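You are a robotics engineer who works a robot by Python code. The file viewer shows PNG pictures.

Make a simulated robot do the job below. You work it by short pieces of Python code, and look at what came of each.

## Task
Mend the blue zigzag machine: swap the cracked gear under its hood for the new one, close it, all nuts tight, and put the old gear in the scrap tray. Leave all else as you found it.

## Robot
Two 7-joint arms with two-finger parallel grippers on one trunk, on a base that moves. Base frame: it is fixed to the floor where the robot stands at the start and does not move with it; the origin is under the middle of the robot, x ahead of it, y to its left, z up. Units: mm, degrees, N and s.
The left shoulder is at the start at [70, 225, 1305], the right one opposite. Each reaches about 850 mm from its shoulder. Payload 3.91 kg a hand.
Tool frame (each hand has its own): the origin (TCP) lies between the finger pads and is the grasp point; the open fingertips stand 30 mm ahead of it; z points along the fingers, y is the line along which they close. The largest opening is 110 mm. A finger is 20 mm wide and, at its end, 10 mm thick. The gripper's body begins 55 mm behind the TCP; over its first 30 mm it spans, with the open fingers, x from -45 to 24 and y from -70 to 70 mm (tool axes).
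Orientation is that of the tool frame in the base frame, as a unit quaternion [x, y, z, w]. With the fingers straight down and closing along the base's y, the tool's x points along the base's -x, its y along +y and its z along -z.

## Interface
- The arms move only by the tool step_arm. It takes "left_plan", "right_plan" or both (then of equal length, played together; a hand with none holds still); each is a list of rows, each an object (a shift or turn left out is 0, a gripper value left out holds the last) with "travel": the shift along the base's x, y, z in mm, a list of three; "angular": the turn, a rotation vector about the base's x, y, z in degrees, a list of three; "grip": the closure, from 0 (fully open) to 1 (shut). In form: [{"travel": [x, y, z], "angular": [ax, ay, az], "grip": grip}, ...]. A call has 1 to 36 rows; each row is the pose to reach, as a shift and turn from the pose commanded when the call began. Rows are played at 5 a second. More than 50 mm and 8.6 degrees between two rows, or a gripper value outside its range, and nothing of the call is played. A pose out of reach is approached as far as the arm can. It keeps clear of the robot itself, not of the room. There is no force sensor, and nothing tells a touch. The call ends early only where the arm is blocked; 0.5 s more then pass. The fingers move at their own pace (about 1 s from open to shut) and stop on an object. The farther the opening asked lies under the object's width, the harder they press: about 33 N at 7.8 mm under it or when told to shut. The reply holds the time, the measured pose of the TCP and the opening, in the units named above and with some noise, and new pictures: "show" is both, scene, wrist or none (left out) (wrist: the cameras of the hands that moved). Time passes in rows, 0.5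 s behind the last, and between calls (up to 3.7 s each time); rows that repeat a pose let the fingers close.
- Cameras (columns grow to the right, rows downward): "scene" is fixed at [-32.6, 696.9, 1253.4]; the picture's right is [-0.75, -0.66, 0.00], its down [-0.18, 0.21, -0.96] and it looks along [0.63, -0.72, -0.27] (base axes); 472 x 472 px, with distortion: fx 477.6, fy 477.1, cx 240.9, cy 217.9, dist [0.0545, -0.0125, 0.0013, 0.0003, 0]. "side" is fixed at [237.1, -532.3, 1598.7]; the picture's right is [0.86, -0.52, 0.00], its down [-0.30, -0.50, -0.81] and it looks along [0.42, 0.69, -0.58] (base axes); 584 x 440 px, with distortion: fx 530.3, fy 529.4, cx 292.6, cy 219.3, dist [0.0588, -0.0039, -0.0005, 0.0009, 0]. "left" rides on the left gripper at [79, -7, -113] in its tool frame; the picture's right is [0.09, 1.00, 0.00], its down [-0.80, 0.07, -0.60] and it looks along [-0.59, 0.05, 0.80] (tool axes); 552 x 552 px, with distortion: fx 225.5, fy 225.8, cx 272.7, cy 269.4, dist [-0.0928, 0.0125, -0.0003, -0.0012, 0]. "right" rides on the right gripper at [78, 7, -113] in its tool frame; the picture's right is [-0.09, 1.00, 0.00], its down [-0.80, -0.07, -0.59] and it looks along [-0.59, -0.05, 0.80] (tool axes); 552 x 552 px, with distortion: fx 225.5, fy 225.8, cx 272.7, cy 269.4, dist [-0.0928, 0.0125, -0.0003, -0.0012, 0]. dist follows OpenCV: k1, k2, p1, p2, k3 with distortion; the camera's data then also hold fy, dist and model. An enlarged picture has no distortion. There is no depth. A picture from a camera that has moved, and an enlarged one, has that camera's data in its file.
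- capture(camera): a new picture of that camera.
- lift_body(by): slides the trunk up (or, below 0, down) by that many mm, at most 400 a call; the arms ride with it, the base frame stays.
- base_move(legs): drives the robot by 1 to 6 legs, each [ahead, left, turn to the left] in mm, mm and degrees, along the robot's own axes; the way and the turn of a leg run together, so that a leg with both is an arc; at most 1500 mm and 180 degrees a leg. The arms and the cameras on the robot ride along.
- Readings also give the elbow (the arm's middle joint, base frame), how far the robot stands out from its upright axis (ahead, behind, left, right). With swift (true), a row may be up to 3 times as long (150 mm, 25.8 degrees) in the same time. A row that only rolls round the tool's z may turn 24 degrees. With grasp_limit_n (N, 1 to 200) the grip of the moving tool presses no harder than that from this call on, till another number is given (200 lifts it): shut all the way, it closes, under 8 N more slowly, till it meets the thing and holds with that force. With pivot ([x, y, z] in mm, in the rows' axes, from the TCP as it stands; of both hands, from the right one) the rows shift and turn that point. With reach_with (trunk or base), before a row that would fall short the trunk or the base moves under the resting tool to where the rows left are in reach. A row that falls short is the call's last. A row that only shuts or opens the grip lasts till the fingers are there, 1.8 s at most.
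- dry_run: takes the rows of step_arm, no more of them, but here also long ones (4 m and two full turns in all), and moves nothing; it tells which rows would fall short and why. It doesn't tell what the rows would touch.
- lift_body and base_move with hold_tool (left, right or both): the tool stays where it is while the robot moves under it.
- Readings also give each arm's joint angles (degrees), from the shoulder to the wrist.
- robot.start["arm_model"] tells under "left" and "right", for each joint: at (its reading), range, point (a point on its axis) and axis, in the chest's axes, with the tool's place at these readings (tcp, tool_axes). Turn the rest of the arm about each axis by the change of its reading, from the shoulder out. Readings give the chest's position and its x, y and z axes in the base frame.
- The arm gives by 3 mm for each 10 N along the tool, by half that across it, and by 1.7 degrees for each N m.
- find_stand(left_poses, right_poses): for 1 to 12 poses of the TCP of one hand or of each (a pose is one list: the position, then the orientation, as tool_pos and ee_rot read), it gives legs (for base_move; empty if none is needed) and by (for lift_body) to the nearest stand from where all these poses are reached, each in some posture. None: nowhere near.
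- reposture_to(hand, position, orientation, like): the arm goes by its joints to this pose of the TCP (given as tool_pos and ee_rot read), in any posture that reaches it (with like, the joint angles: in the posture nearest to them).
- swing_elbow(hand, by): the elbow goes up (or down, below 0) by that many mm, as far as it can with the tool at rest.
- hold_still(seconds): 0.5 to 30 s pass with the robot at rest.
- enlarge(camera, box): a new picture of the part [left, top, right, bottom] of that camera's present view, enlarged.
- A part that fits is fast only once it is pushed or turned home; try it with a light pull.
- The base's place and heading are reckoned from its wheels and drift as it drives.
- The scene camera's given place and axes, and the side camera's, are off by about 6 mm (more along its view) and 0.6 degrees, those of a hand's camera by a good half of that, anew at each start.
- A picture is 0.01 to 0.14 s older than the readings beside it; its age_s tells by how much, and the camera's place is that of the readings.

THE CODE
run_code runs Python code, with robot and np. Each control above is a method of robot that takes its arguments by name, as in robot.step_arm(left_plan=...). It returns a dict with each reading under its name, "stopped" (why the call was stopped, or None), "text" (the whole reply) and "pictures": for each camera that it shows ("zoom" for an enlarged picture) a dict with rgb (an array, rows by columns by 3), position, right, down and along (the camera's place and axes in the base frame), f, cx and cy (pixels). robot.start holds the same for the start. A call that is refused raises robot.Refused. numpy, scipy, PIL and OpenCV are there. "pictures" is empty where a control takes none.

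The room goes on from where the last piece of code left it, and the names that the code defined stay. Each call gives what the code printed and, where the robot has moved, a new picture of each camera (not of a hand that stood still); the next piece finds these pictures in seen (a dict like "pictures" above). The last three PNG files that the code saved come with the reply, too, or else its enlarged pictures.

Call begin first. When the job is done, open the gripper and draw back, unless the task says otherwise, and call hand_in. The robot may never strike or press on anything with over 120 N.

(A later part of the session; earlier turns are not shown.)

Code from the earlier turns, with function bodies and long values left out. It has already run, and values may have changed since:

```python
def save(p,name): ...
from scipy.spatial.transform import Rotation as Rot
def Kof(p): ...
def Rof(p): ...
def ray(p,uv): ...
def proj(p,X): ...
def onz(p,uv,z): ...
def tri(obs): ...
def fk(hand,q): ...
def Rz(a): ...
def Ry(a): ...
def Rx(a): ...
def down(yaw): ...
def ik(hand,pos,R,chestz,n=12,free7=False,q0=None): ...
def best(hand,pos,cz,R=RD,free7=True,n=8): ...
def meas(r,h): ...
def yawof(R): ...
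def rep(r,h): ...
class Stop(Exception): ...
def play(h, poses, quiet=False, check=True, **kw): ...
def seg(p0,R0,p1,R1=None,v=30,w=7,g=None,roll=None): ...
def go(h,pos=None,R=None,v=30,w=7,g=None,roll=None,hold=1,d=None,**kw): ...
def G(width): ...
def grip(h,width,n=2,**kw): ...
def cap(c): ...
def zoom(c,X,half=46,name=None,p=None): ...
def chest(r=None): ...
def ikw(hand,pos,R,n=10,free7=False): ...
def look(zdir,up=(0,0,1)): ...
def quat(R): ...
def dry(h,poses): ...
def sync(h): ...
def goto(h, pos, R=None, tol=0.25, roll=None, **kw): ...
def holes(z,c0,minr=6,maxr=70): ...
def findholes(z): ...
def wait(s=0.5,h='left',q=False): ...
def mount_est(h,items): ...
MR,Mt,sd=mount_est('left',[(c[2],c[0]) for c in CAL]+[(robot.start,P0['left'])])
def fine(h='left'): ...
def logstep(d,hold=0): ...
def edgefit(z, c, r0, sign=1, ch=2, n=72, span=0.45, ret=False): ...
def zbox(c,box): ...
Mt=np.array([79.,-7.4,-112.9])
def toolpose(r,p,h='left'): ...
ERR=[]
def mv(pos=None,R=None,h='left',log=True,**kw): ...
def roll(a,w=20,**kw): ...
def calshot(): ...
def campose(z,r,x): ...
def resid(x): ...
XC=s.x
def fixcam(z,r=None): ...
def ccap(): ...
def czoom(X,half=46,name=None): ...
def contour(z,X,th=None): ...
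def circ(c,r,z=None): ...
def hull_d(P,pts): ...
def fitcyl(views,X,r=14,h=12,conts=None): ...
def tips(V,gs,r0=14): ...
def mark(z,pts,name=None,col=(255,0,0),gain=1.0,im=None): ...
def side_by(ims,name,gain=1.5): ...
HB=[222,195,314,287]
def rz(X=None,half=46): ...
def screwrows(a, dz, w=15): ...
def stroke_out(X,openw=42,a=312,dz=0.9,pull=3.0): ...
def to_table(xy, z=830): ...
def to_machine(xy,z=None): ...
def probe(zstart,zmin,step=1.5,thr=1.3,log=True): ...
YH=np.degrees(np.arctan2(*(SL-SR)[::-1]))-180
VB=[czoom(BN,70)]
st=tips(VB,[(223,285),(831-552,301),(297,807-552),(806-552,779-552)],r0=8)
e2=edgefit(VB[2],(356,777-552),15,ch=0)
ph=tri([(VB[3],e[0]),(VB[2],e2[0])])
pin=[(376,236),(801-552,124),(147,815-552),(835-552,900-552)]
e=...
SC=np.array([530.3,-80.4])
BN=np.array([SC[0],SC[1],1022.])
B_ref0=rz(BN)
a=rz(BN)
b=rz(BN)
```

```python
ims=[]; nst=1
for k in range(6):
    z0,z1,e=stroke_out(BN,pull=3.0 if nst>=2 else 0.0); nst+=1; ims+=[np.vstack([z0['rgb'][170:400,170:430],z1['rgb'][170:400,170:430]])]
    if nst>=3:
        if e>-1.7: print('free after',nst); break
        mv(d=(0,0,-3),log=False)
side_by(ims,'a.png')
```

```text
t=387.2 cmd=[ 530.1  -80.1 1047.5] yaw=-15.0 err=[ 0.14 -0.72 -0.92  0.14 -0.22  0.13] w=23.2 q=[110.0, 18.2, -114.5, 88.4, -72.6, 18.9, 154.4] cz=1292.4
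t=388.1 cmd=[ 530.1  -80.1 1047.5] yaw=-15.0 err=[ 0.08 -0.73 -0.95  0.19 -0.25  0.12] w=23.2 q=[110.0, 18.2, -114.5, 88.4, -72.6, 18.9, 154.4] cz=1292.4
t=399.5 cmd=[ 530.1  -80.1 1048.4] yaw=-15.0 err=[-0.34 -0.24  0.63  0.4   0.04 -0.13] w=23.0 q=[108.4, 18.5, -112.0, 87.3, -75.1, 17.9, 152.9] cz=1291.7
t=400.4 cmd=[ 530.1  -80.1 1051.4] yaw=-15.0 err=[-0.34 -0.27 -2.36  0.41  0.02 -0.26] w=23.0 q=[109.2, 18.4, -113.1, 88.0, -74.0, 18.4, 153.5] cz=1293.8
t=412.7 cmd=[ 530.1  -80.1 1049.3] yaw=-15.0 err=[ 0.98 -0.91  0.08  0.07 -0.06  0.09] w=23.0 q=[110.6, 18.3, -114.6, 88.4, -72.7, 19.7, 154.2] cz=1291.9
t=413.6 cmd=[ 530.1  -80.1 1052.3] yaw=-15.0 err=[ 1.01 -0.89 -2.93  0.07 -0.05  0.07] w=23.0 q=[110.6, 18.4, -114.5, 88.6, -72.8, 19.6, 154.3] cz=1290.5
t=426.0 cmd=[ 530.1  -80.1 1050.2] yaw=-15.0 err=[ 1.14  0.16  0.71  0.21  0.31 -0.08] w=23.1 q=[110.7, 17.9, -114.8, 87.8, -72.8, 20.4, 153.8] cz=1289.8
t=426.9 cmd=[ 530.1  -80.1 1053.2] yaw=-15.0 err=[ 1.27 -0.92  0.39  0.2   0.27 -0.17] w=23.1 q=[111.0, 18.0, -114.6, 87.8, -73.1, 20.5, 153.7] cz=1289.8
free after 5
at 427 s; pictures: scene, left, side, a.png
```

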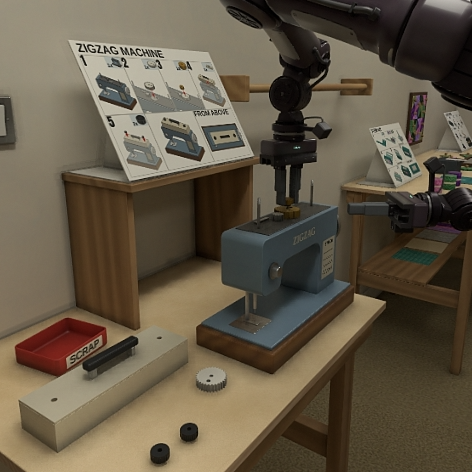

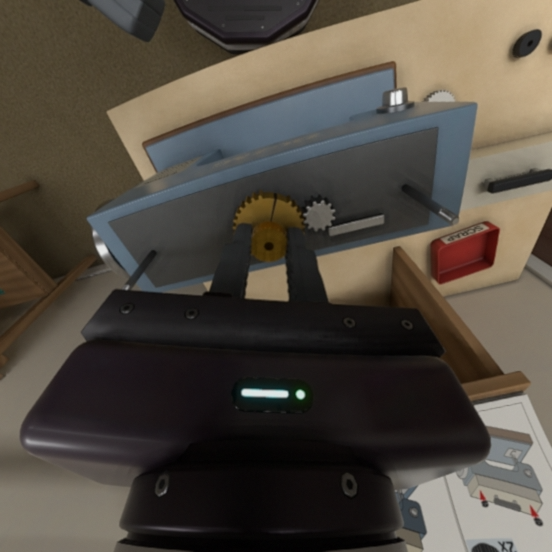

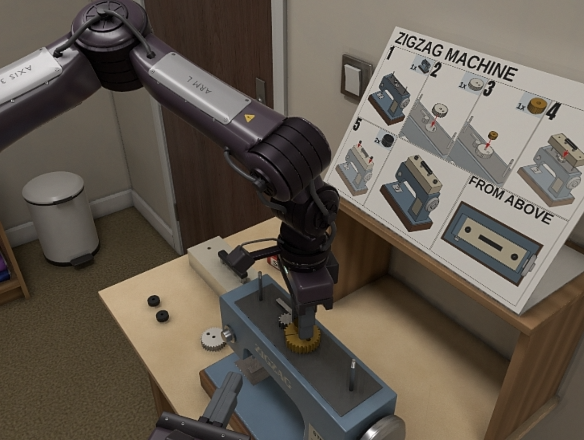

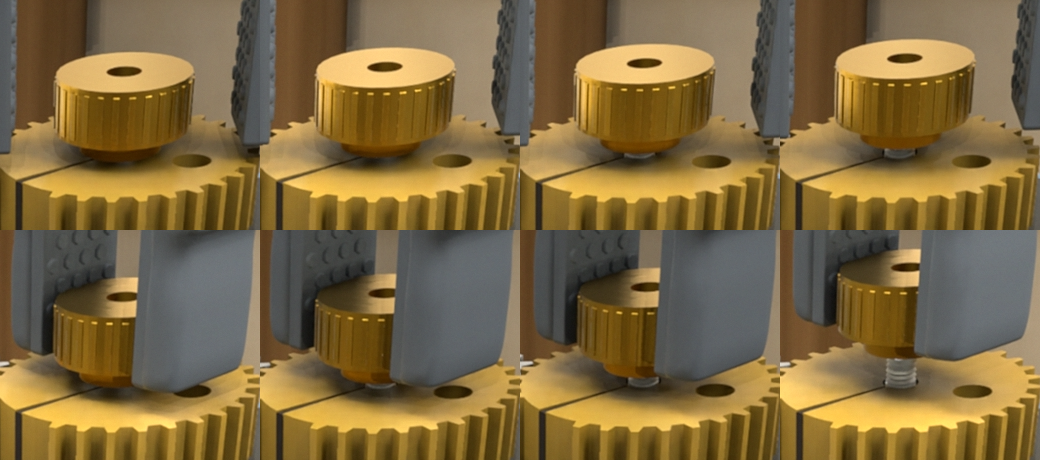

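```python
mv(d=(0,0,18),v=4); BHOLD=zbox('left',HB)
PB=(478,330)
mv((SC[0],SC[1],1110),v=15,log=False); roll(5)
to_table(PB,830); zc=probe(800,787); print('contact',zc)
mv((PB[0],PB[1],zc-0.5),log=False); mv(g=G(42),hold=3); b=zbox('left',HB); mv(d=(0,0,50),v=12)
side_by([BHOLD,b,rz(BN)],'a.png')
```

```text
t=428.4 cmd=[ 530.1  -80.1 1071.2] yaw=-15.0 err=[-0.92  0.02 -1.44  0.14  0.18 -0.03] w=23.1 q=[112.6, 18.2, -113.5, 88.2, -74.8, 21.8, 153.5] cz=1289.8
t=430.6 cmd=[ 530.3  -80.4 1110. ] yaw=-10.0 err=[ 0.17  0.12  2.   -0.12  0.02 -0.13] w=23.1 q=[118.4, 17.9, -114.2, 88.3, -75.8, 27.2, 158.1] cz=1289.4
t=438.3 cmd=[478. 330. 830.] yaw=-10.0 err=[ 0.37 -0.9   0.42  0.14  0.11 -0.25] w=23.1 q=[85.5, 73.6, -123.7, 88.8, -51.9, -0.8, 105.4] cz=1290.3
t=439.5 cmd=[478. 330. 800.] yaw=-10.0 err=[ 0.53 -0.43 -0.58  0.06  0.11 -0.1 ] w=23.1 q=[80.5, 70.2, -124.0, 84.7, -46.9, 0.1, 105.8] cz=1290.2
t=440.1 cmd=[478.  330.  798.5] yaw=-10.0 err=[-0.8  -0.76 -0.28  0.1   0.04 -0.13] w=23.1 q=[80.2, 70.0, -124.0, 84.6, -46.6, 0.1, 105.9] cz=1290.2
t=440.6 cmd=[478. 330. 797.] yaw=-10.0 err=[-0.08 -1.81 -0.4   0.1   0.06 -0.2 ] w=23.1 q=[79.9, 69.8, -124.0, 84.4, -46.4, 0.2, 105.9] cz=1290.2
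t=441.1 cmd=[478.  330.  795.5] yaw=-10.0 err=[ 0.22 -1.13 -0.84  0.06  0.06 -0.25] w=23.1 q=[79.7, 69.7, -124.0, 84.2, -46.2, 0.3, 105.8] cz=1290.2
t=441.6 cmd=[478. 330. 794.] yaw=-10.0 err=[ 0.95 -0.44 -0.48  0.16  0.03 -0.2 ] w=23.1 q=[79.5, 69.5, -124.0, 83.9, -46.0, 0.3, 105.9] cz=1290.2
t=442.1 cmd=[478.  330.  792.5] yaw=-10.0 err=[ 0.5  -1.63  1.14  0.19  0.08 -0.22] w=23.1 q=[79.3, 69.3, -124.0, 83.7, -45.8, 0.4, 105.9] cz=1290.2
t=442.6 cmd=[478. 330. 791.] yaw=-10.0 err=[ 0.5  -1.64  2.62  0.21  0.03 -0.2 ] w=23.1 q=[79.2, 69.2, -124.0, 83.5, -45.8, 0.5, 105.9] cz=1291.3
contact 793.6151013206867
t=444.9 cmd=[478.   330.   793.12] yaw=-10.0 err=[ 0.07 -0.18  0.07  0.1   0.16 -0.17] w=42.2 q=[79.2, 69.4, -123.9, 83.8, -45.9, 0.4, 105.8] cz=1291.4
t=446.5 cmd=[478.   330.   843.12] yaw=-10.0 err=[ 0.07 -0.86  0.81  0.05  0.11 -0.15] w=42.2 q=[85.5, 75.6, -120.6, 90.4, -55.0, -1.5, 104.7] cz=1291.4
at 446 s; pictures: scene, right, left, side, a.png
```

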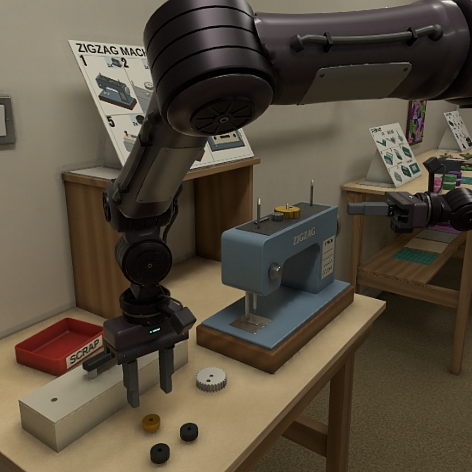

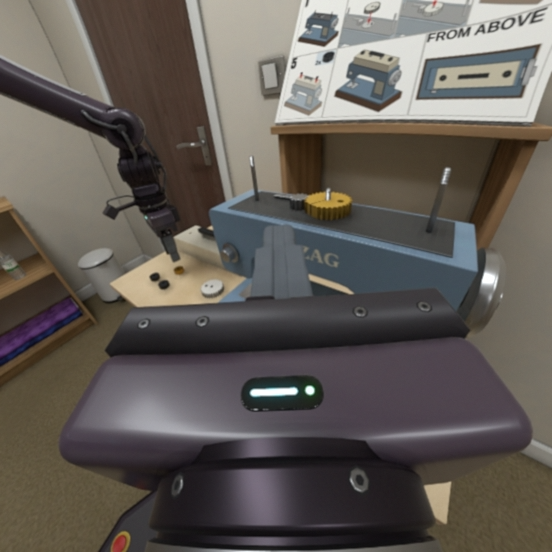

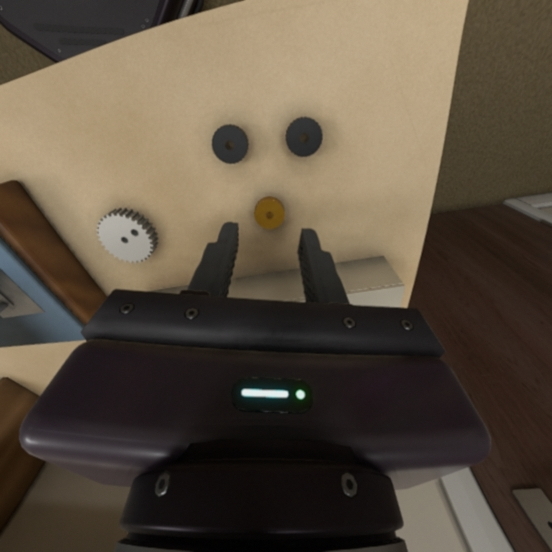

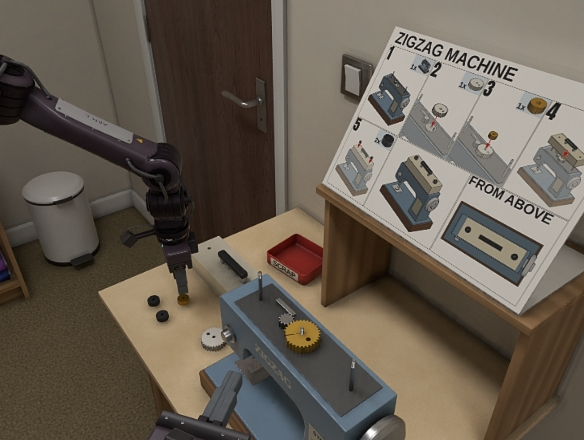

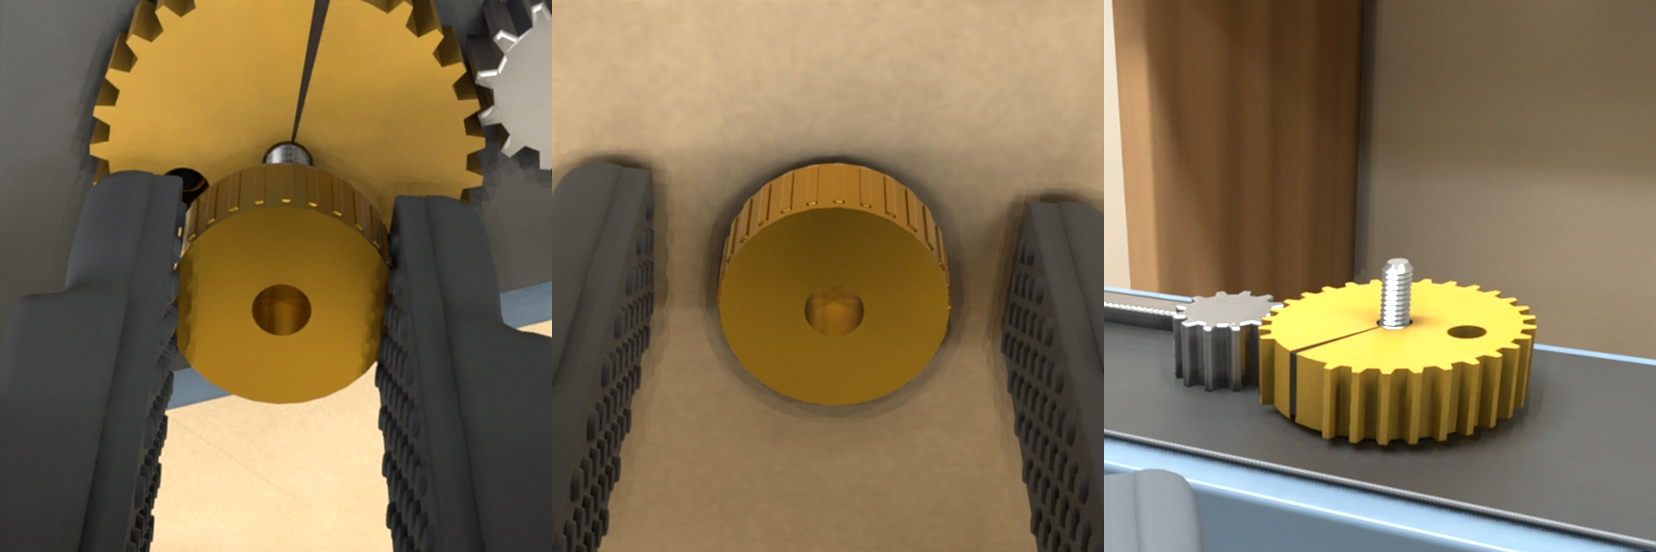

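```python
to_machine(SC,1110)
YG=YH-180
roll(YG+10); mv(g=G(74),hold=1,log=False)
mv((SC[0],SC[1],1060),v=12)
GB=[208,170,328,290]
pre=fixcam(zbox('left',GB))
mv((SC[0],SC[1],1040),v=8); mv((SC[0],SC[1],1029.5),v=4)
G3=np.array([SC[0],SC[1],1012.])
g0=fixcam(zbox('left',GB))
side_by([pre,g0,rz(G3,55)],'a.png')
```

```text
t=455.5 cmd=[ 530.3  -80.4 1110. ] yaw=-10.0 err=[-0.38 -0.41 -0.41  0.18  0.01 -0.25] w=42.2 q=[120.7, 16.7, -117.8, 89.1, -72.5, 29.3, 159.7] cz=1291.1
t=458.8 cmd=[ 530.3  -80.4 1110. ] yaw=95.8 err=[-0.78  0.73  0.86  0.25  0.29 -0.01] w=42.2 q=[129.3, 12.1, -130.6, 91.8, -58.2, 37.3, -87.9] cz=1292.0
t=461.5 cmd=[ 530.3  -80.4 1060. ] yaw=95.8 err=[-0.22 -0.21  0.23  0.14  0.27 -0.16] w=74.2 q=[121.6, 12.9, -129.0, 91.1, -58.5, 30.2, -88.2] cz=1292.1
t=462.6 cmd=[ 530.3  -80.4 1040. ] yaw=95.8 err=[-1.01  0.5   0.42  0.2   0.28 -0.17] w=74.2 q=[119.3, 12.7, -129.6, 91.0, -57.2, 28.1, -87.8] cz=1292.1
t=463.7 cmd=[ 530.3  -80.4 1029.5] yaw=95.8 err=[-0.06  0.62 -0.51  0.17  0.2  -0.2 ] w=74.2 q=[118.0, 12.3, -130.1, 90.3, -56.6, 27.2, -87.9] cz=1292.1
at 464 s; pictures: scene, right, left, side, a.png
```

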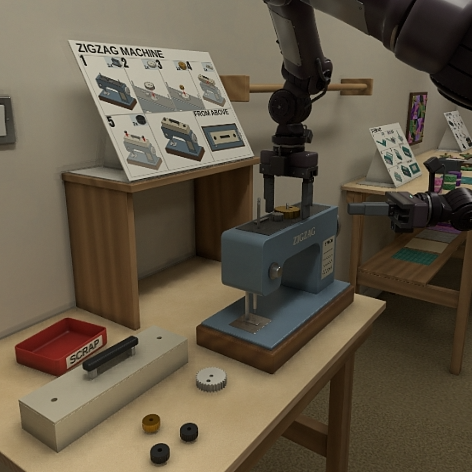

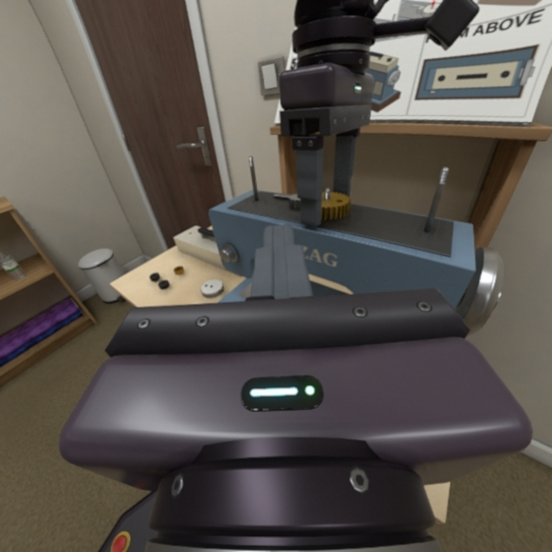

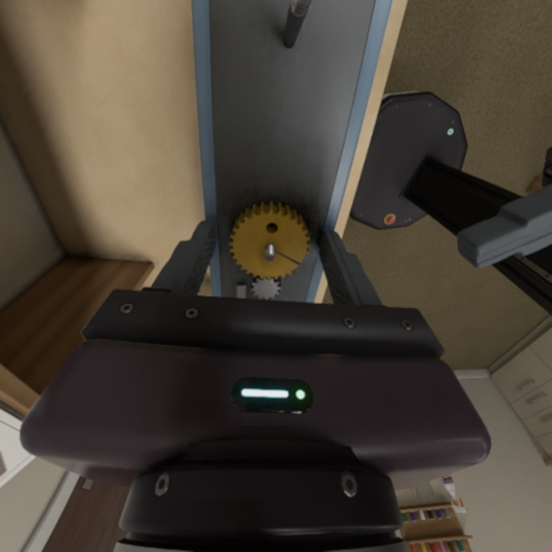

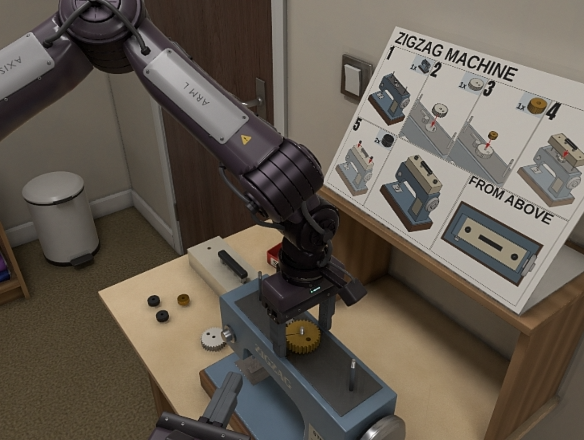

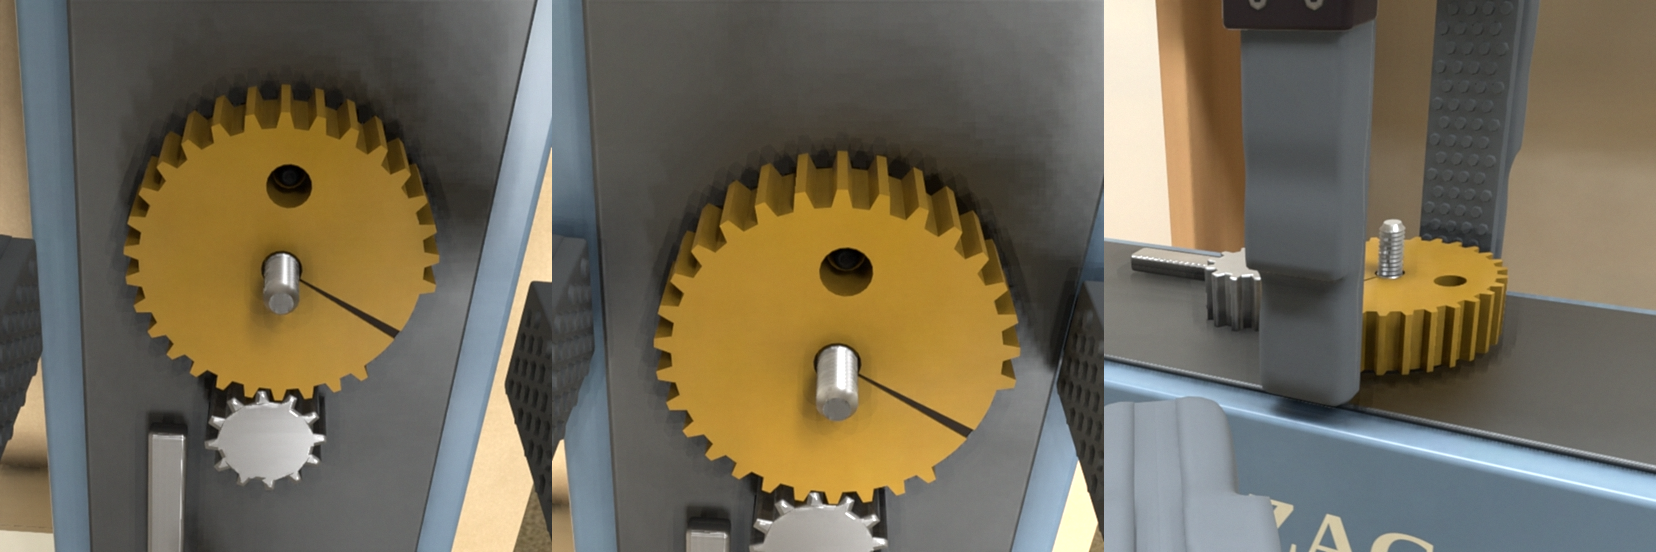

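```python
mv(g=1.0,hold=3)
OG={1029.5:(fixcam(zbox('left',GB)),rz(G3,55))}
for zt in (1033,1038,1044,1052,1062):
    mv((SC[0],SC[1],zt),v=2); OG[zt]=(fixcam(zbox('left',GB)),rz(G3,55))
    if ERR[-1][2]<-2.2: print('held back'); break
ks=list(OG)
side_by([OG[k][0] for k in ks[:3]],'a.png'); side_by([OG[k][0] for k in ks[3:]],'b.png'); side_by([OG[k][1] for k in ks[3:]],'c.png')
```

```text
t=465.3 cmd=[ 530.3  -80.4 1029.5] yaw=95.8 err=[-0.23  0.72 -0.28  0.06  0.22 -0.2 ] w=47.6 q=[118.0, 12.4, -130.0, 90.3, -56.5, 27.2, -87.9] cz=1292.1
t=466.2 cmd=[ 530.3  -80.4 1033. ] yaw=95.8 err=[ 0.31  0.54 -1.12  0.15  0.22 -0.13] w=47.6 q=[118.3, 12.6, -129.9, 90.5, -56.8, 27.4, -88.0] cz=1292.1
t=467.3 cmd=[ 530.3  -80.4 1038. ] yaw=95.8 err=[-0.66  1.08 -0.08  0.15  0.1  -0.06] w=47.6 q=[119.1, 12.8, -129.5, 91.1, -57.2, 27.7, -87.7] cz=1292.9
t=468.4 cmd=[ 530.3  -80.4 1044. ] yaw=95.8 err=[ 0.02  0.92 -0.25  0.19  0.17 -0.06] w=47.6 q=[119.6, 12.9, -129.4, 90.9, -57.6, 28.4, -88.0] cz=1292.2
t=469.7 cmd=[ 530.3  -80.4 1052. ] yaw=95.8 err=[ 0.44  0.   -0.35  0.17  0.29 -0.04] w=47.6 q=[120.6, 13.0, -129.0, 91.0, -58.3, 29.3, -88.3] cz=1292.2
t=471.2 cmd=[ 530.3  -80.4 1062. ] yaw=95.8 err=[ 0.16 -0.58  0.21  0.18  0.27 -0.04] w=47.6 q=[121.6, 13.1, -128.6, 91.1, -59.0, 30.2, -88.4] cz=1292.2
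at 471 s; pictures: scene, left, side, a.png, b.png, c.png
```

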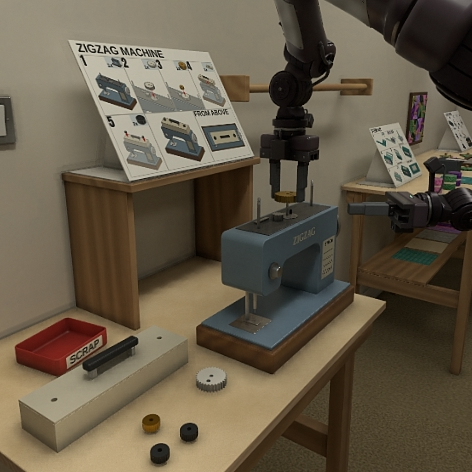

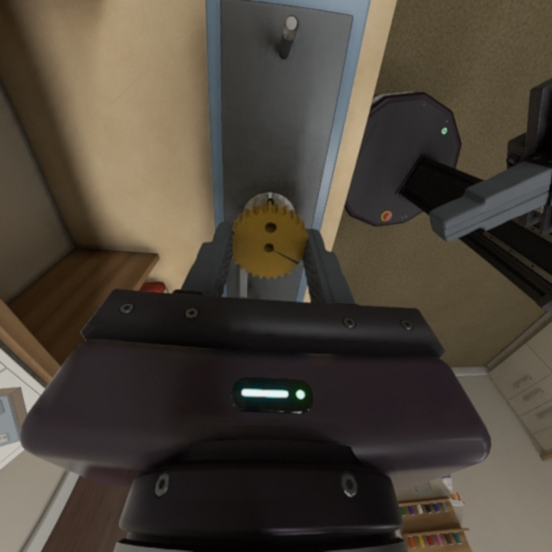

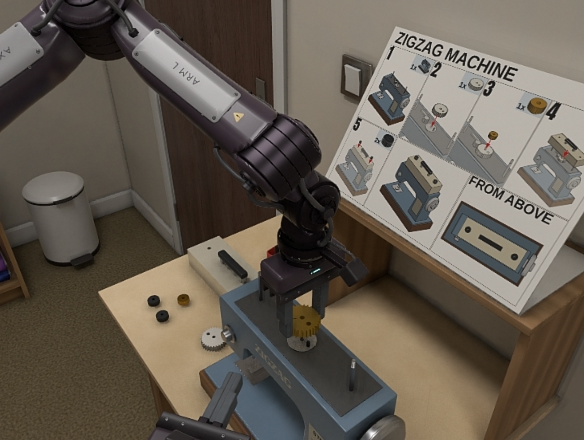

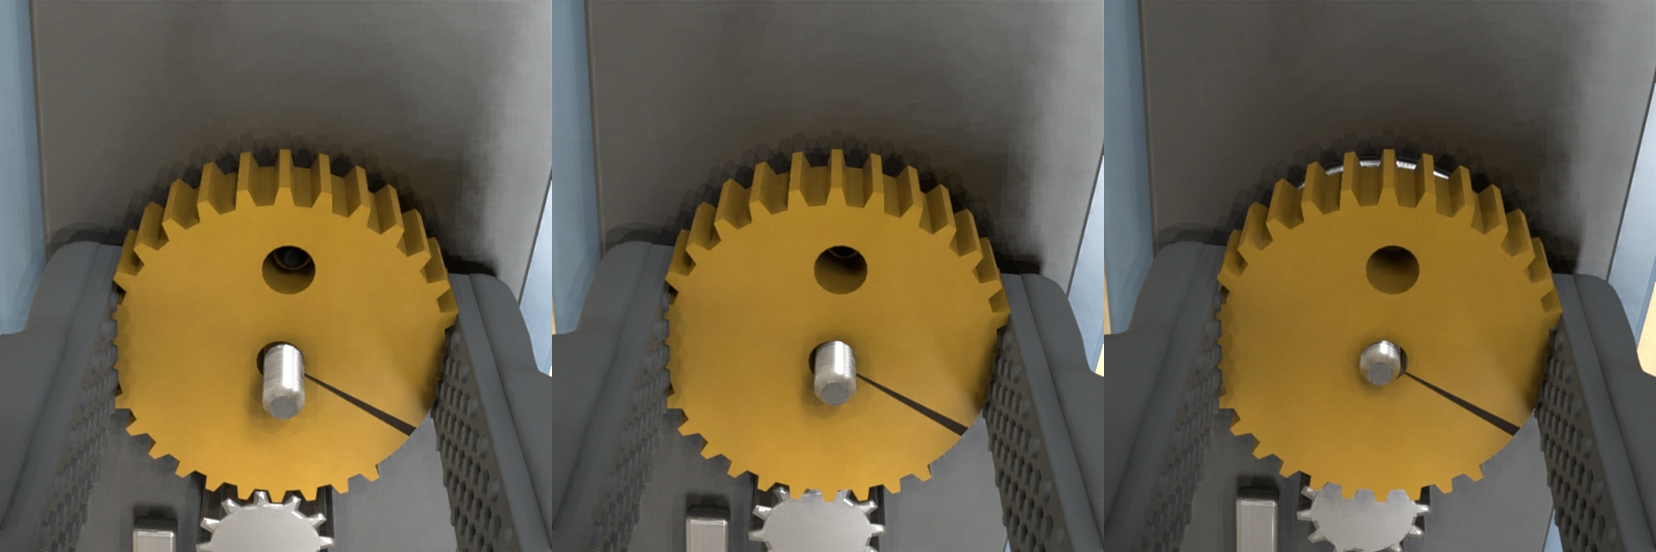

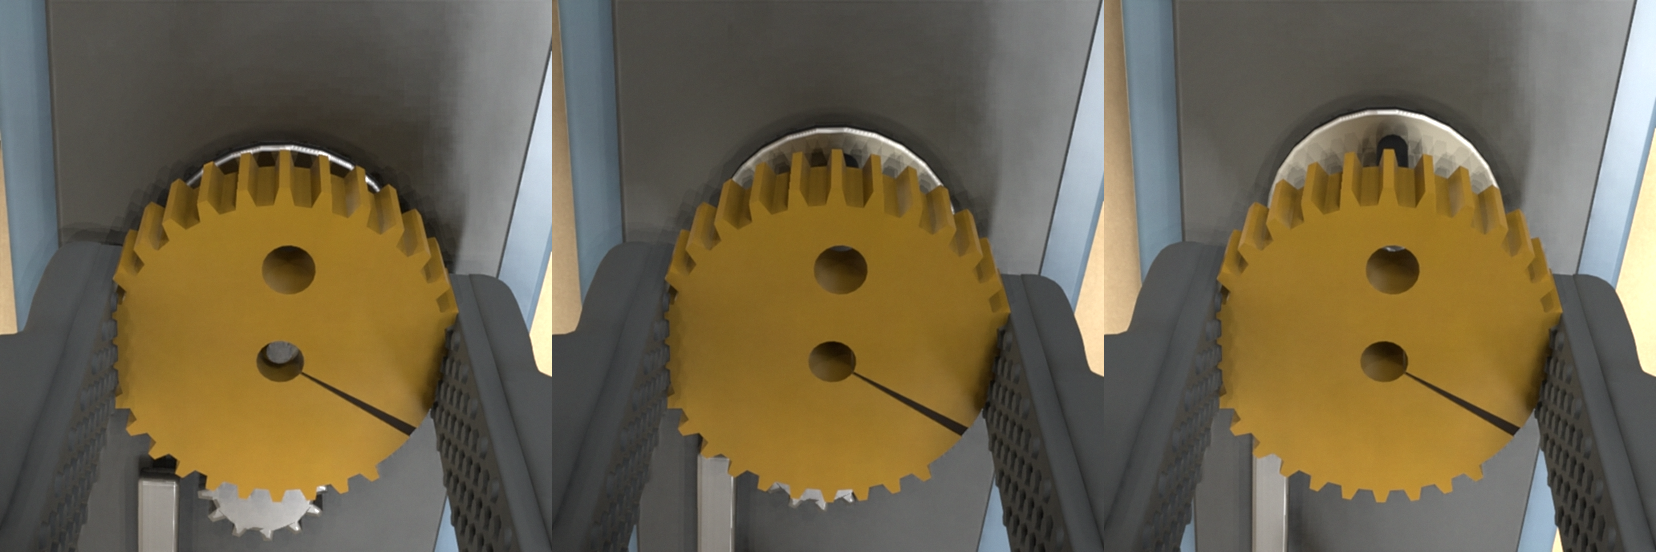

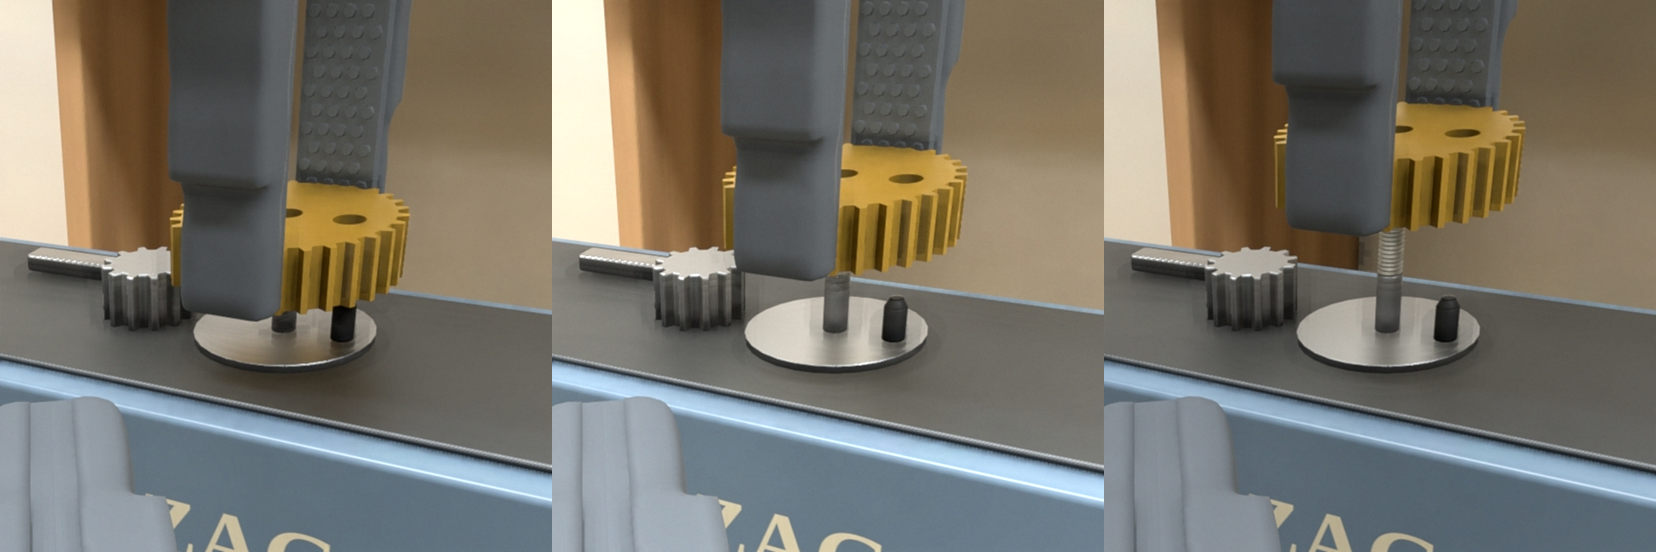

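```python
mv((SC[0],SC[1],1110),v=12,log=False)
YP=-64.6
roll(YP-YG)
PO=(400,225)
to_table(PO,830); zc=probe(799,787); print('contact',zc)
mv((PO[0],PO[1],zc-0.5),log=False); mv(g=G(74),hold=3); mv(d=(0,0,50),v=12)
NG=np.array([488.94,189.95,773.6]); NGP=np.array([482.46,203.58,773.6])
mv((NG[0],NG[1],835)); 
z=fixcam(zbox('left',GB)); mark(z,[NG,NGP],'a.png',gain=1.4)
e1=edgefit(z,proj(z,NG)[0],20,ch=None); e2=edgefit(z,proj(z,NGP)[0],22,ch=None); print(e1,e2,onz(z,e1[0],773.6),onz(z,e2[0],773.6))
```

```text
t=475.0 cmd=[ 530.3  -80.4 1110. ] yaw=-64.6 err=[-0.52  1.25  0.13  0.24  0.07  0.03] w=47.6 q=[120.4, 16.9, -117.8, 89.0, -72.5, 29.1, 105.0] cz=1292.3
t=484.2 cmd=[400. 225. 830.] yaw=-64.6 err=[ 1.23 -1.9  -0.56  0.04  0.1  -0.27] w=47.6 q=[85.5, 73.7, -126.1, 111.2, -51.9, -14.9, 68.3] cz=1287.3
t=485.5 cmd=[400. 225. 799.] yaw=-64.6 err=[-1.13  0.84 -0.71  0.12  0.11 -0.09] w=47.6 q=[76.7, 70.8, -122.5, 106.2, -47.0, -15.8, 66.0] cz=1292.1
t=486.0 cmd=[400.  225.  797.5] yaw=-64.6 err=[ 0.99 -0.22  0.61  0.07  0.12 -0.13] w=47.6 q=[76.6, 70.6, -122.5, 106.0, -46.9, -15.7, 66.0] cz=1292.1
t=486.5 cmd=[400. 225. 796.] yaw=-64.6 err=[ 0.71  0.33 -0.98  0.13  0.13 -0.17] w=47.6 q=[76.3, 70.3, -122.5, 105.7, -46.5, -15.7, 65.9] cz=1292.1
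t=487.0 cmd=[400.  225.  794.5] yaw=-64.6 err=[ 0.35  0.18  0.35  0.06  0.17 -0.11] w=47.6 q=[76.2, 70.3, -122.6, 105.6, -46.3, -15.7, 65.8] cz=1292.1
t=487.5 cmd=[400. 225. 793.] yaw=-64.6 err=[ 0.09  0.6   1.4   0.1   0.1  -0.17] w=47.6 q=[76.0, 70.2, -122.6, 105.4, -46.2, -15.7, 65.8] cz=1292.1
contact 794.4040109811583
t=489.6 cmd=[400.  225.  793.9] yaw=-64.6 err=[ 0.21  0.4   0.7   0.06  0.16 -0.19] w=73.5 q=[76.1, 70.1, -122.5, 105.3, -46.2, -15.6, 65.8] cz=1292.1
t=491.1 cmd=[400.  225.  843.9] yaw=-64.6 err=[ 1.23 -0.34  0.12  0.03  0.16 -0.23] w=73.5 q=[81.3, 76.2, -118.9, 112.3, -55.4, -15.3, 67.3] cz=1292.1
t=492.6 cmd=[488.94 189.95 835.  ] yaw=-64.6 err=[-0.83 -1.38 -0.29  0.06  0.15 -0.13] w=73.5 q=[80.2, 59.6, -115.0, 95.1, -57.0, -7.8, 69.7] cz=1294.7
(array([289.89, 229.69]), array([18.04, 19.29]), np.float64(0.06100157414515639)) (array([297.2 , 149.39]), array([21.04, 21.47]), np.float64(0.058515853268126805)) [488.58 189.94 773.6 ] [482.11 203.54 773.6 ]
at 493 s; pictures: scene, right, left, side, a.png
```

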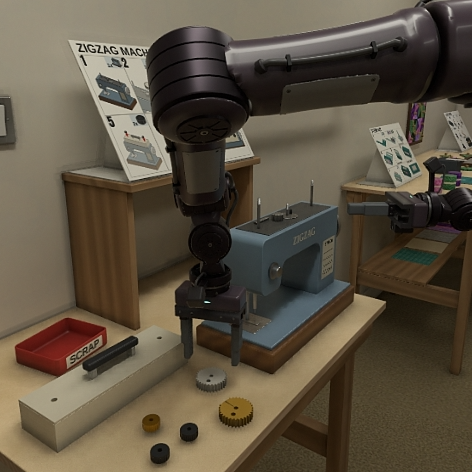

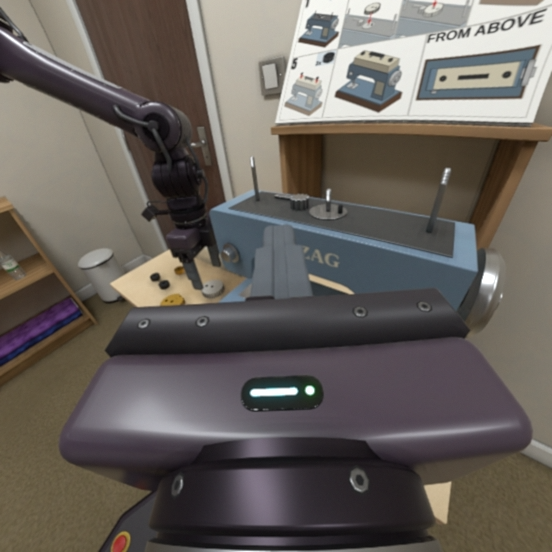

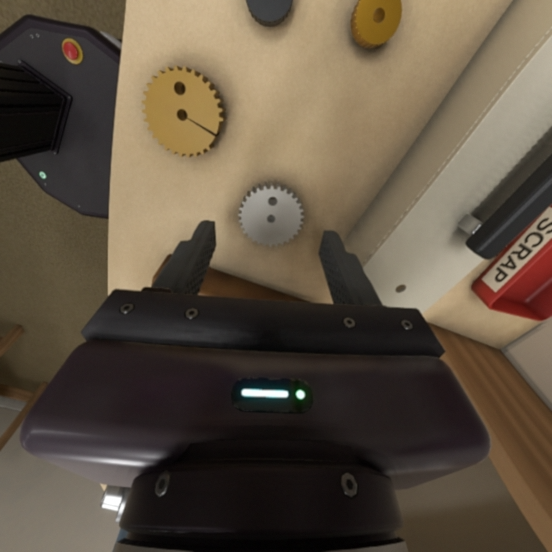

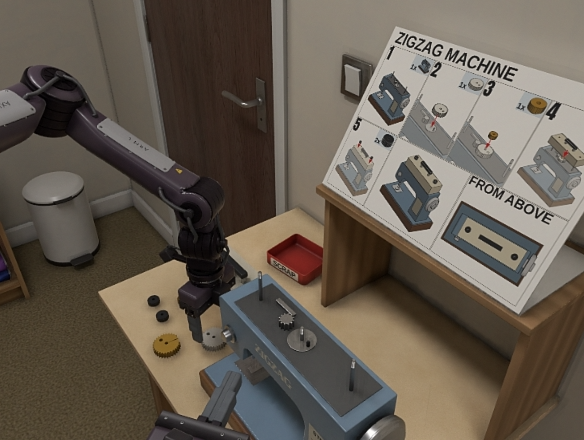

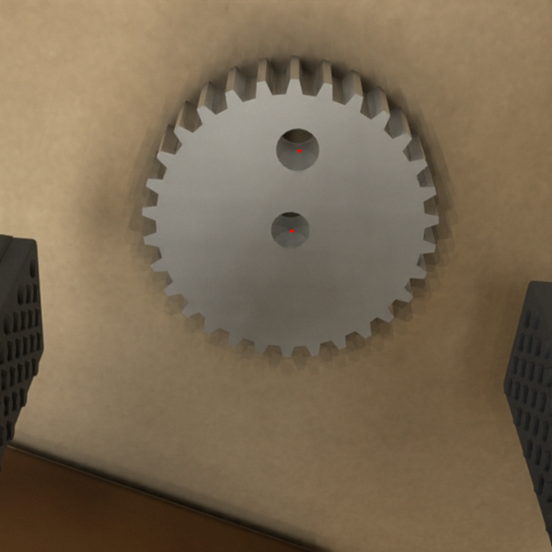

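```python
zo=OG[1062][0]
oc=edgefit(zo,(280,361),22,ch=0); op=edgefit(zo,(288.5,270),25,ch=0); print('old',oc,op)
def intool(z,uv,zt):
    # point on the tool plane z=zt seen at uv, in tool axes (fixed mount, no reading noise)
    Rm=Rot.from_rotvec(XC[3:6],degrees=True).as_matrix()@MR; o=Mt+XC[:3]
    v=Rm@np.array([(uv[0]-z['cx'])/z['f'],(uv[1]-z['cy'])/z['f'],1]); return o+v*(zt-o[2])/v[2]
def gearpose(z,c,p):
    from scipy.optimize import brentq
    zt=brentq(lambda t:np.linalg.norm(intool(z,c,t)-intool(z,p,t))-15.0,-20,80)
    C,P=intool(z,c,zt),intool(z,p,zt); return C,np.degrees(np.arctan2(P[1]-C[1],P[0]-C[0]))
print(gearpose(zo,oc[0],op[0]), intool(zo,oc[0],18.5), intool(zo,op[0],18.5))
mv((NG[0],NG[1],805),v=10); mv((NG[0],NG[1],793),v=4)
z1=fixcam(zbox('left',GB))
side_by([zo,z1],'a.png')
```

```text
old (array([279.73, 361.25]), array([20.32, 23.83]), np.float64(0.04916306459474773)) (array([288.17, 269.52]), array([24.31, 26.77]), np.float64(0.07300857358269602))
(array([ 0.27, -0.25, 16.04]), np.float64(-0.18757419430978486)) [-1.23 -0.15 18.5 ] [14.05 -0.2  18.5 ]
t=493.6 cmd=[488.94 189.95 805.  ] yaw=-64.6 err=[ 0.45 -0.53 -0.41  0.08  0.19 -0.19] w=73.5 q=[76.2, 57.0, -115.4, 90.6, -53.0, -7.9, 68.2] cz=1293.5
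t=494.7 cmd=[488.94 189.95 793.  ] yaw=-64.6 err=[ 0.86 -0.9  -0.36  0.1   0.14 -0.16] w=73.5 q=[74.7, 55.7, -115.5, 88.7, -51.5, -7.9, 67.7] cz=1293.5
at 495 s; pictures: scene, right, left, side, a.png
```

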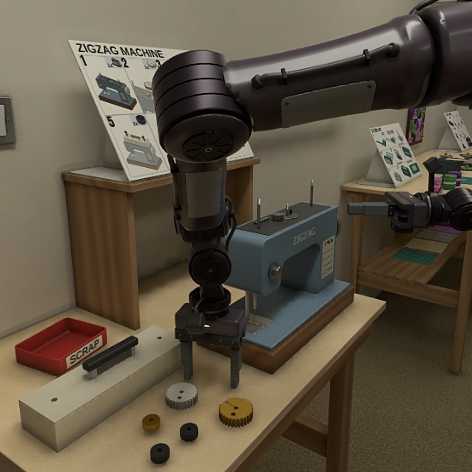

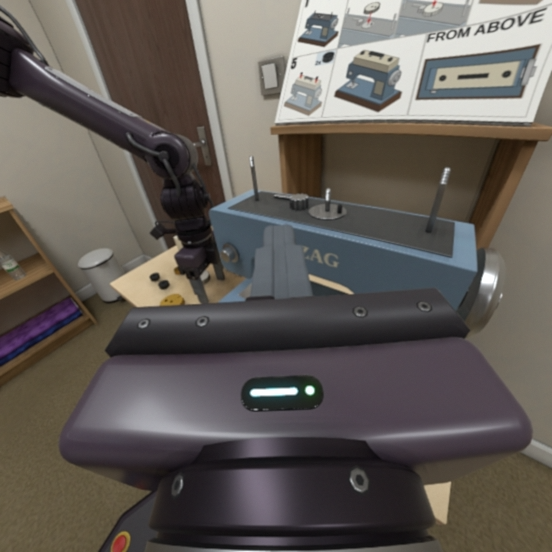

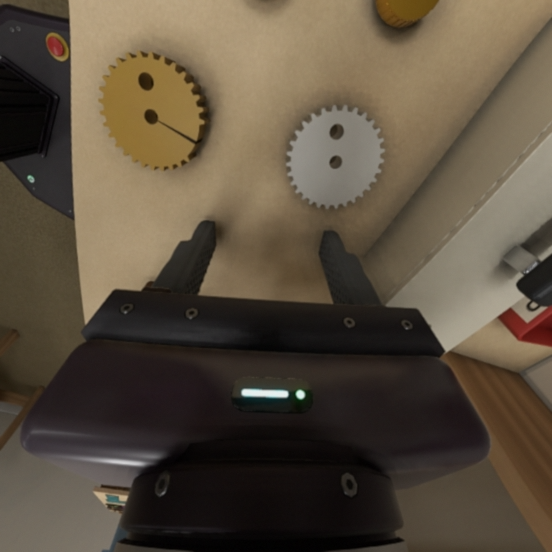

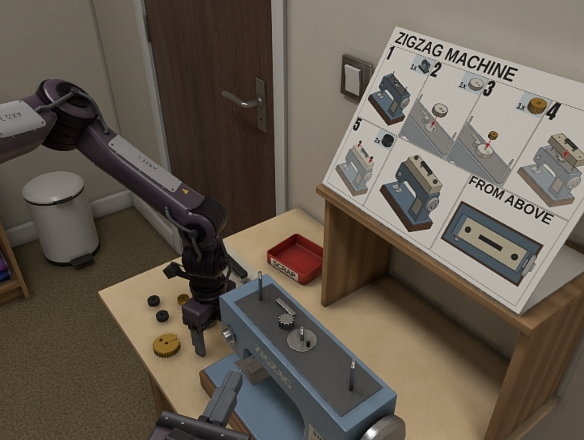

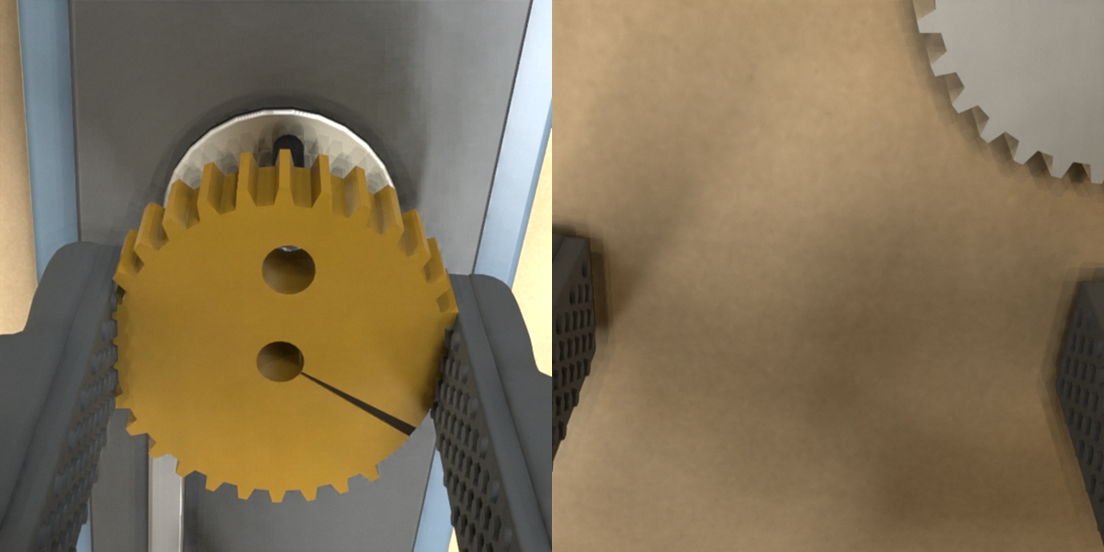

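```python
p=ccap(); print(onz(p,(335.5,162),773.6),onz(p,(336.5,131),773.6))
mv((NG[0],NG[1],845),v=10)
NG=onz(p,(335.5,162),773.6); NGP=onz(p,(336.5,131),773.6)
def meas_gear():
    z=czoom(NG,60); dist=np.dot(NG-z['position'],z['along']); r0=z['f']*3.6/dist
    e1=edgefit(z,proj(z,NG)[0],r0,ch=None); e2=edgefit(z,proj(z,NGP)[0],r0*1.1,ch=None)
    C,P=onz(z,e1[0],773.6),onz(z,e2[0],773.6); print(C,P,np.linalg.norm(C-P),np.degrees(np.arctan2(*(P-C)[1::-1])),round(e1[2],2),round(e2[2],2)); return z,C,P
z,C1,P1=meas_gear(); wait(3); z,C1,P1=meas_gear()
mark(z,[C1,P1],'a.png',gain=1.3); save(zbox('scene',[100,320,280,472]),'b.png')
```

```text
[494.32 254.24 773.6 ] [485.12 266.64 773.6 ]
t=496.4 cmd=[488.94 189.95 845.  ] yaw=-64.6 err=[ 0.86  0.41 -0.37  0.06  0.09 -0.15] w=73.5 q=[83.4, 60.7, -116.1, 97.0, -58.5, -7.0, 70.5] cz=1288.0
[494.63 254.74 773.6 ] [485.68 266.86 773.6 ] 15.064503260895703 126.45702896573363 0.04 0.05
left t=499.4 pos=[489.6 191.3 844.2] dpos=[ 0.66  1.35 -0.8 ] yaw=-64.7 drot=[-0.19  0.12 -0.08] w=73.5 q=[83.3, 60.7, -116.2, 97.0, -58.5, -7.0, 70.5] cz=1288.0 
[494.63 254.77 773.6 ] [485.67 266.89 773.6 ] 15.069852356066422 126.44877472252736 0.04 0.05
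at 499 s; pictures: scene, left, side, a.png, b.png
```

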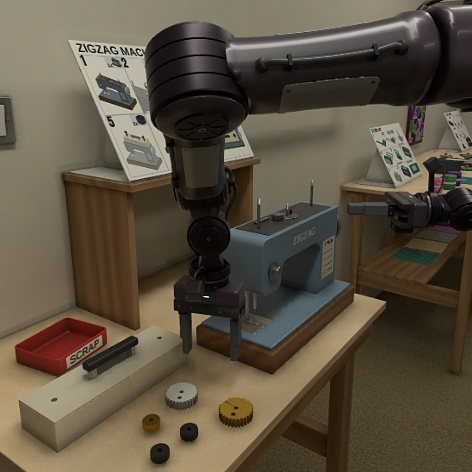

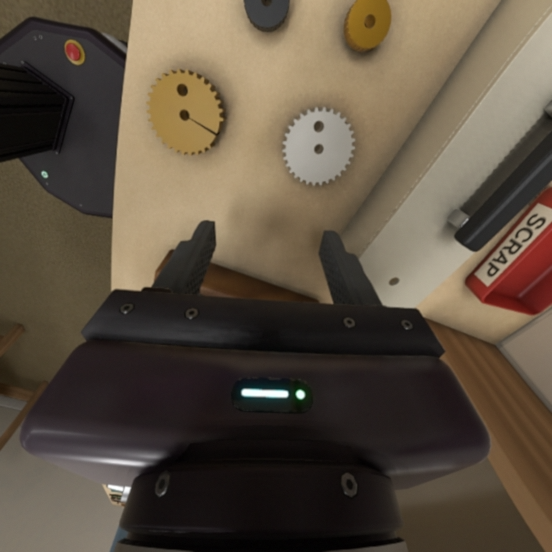

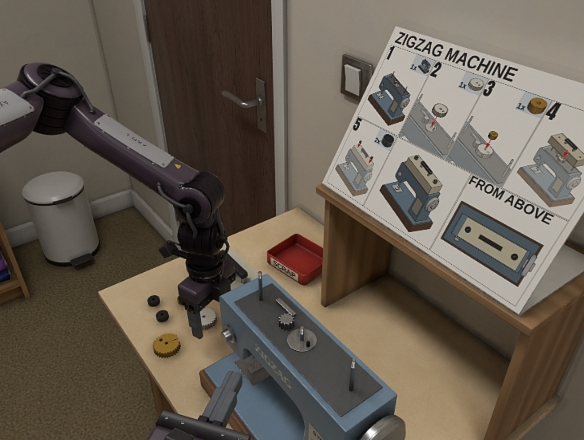

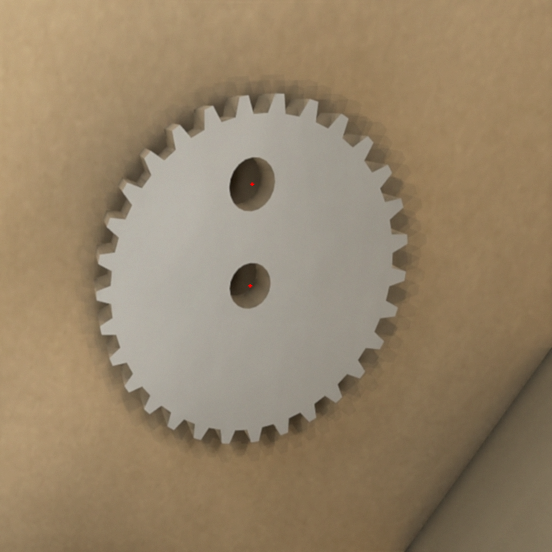

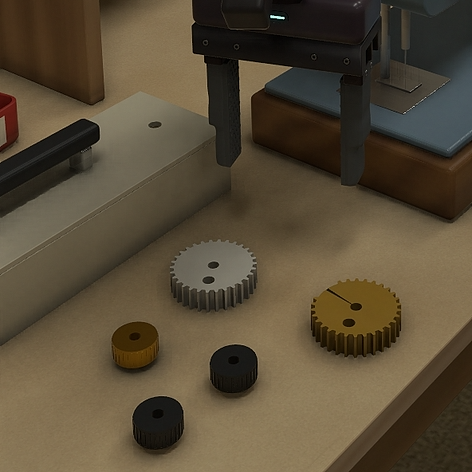

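```python
NG,NGP=C1,P1
YP=np.degrees(np.arctan2(*(P1-C1)[1::-1]))-180
mv((NG[0],NG[1],845),down(YP),g=G(68))
mv((NG[0],NG[1],815),v=10)
z,C1,P1=meas_gear()
if np.linalg.norm(C1-NG)<2:
    NG=(NG+C1)/2
    mv((NG[0],NG[1],793),v=6)
z1=fixcam(zbox('left',GB))
side_by([zo,z1],'a.png')
```

```text
t=500.6 cmd=[494.63 254.77 845.  ] yaw=-53.6 err=[ 1.67  1.19 -0.79  0.13  0.06  0.12] w=68.0 q=[81.7, 67.2, -115.0, 92.2, -57.4, -4.6, 71.1] cz=1293.6
t=501.9 cmd=[494.63 254.77 815.  ] yaw=-53.6 err=[ 1.09 -0.82 -0.08  0.15  0.   -0.06] w=68.0 q=[77.5, 64.2, -115.5, 88.4, -53.1, -4.7, 70.7] cz=1293.6
[494.21 254.   773.6 ] [485.23 266.17 773.6 ] 15.125200601961032 126.4081824934642 0.05 0.06
t=503.2 cmd=[494.42 254.38 793.  ] yaw=-53.6 err=[ 0.44 -0.32 -0.32  0.3   0.03 -0.02] w=68.0 q=[74.4, 62.1, -115.7, 85.4, -50.0, -4.6, 70.1] cz=1293.6
at 503 s; pictures: scene, left, side, a.png
```

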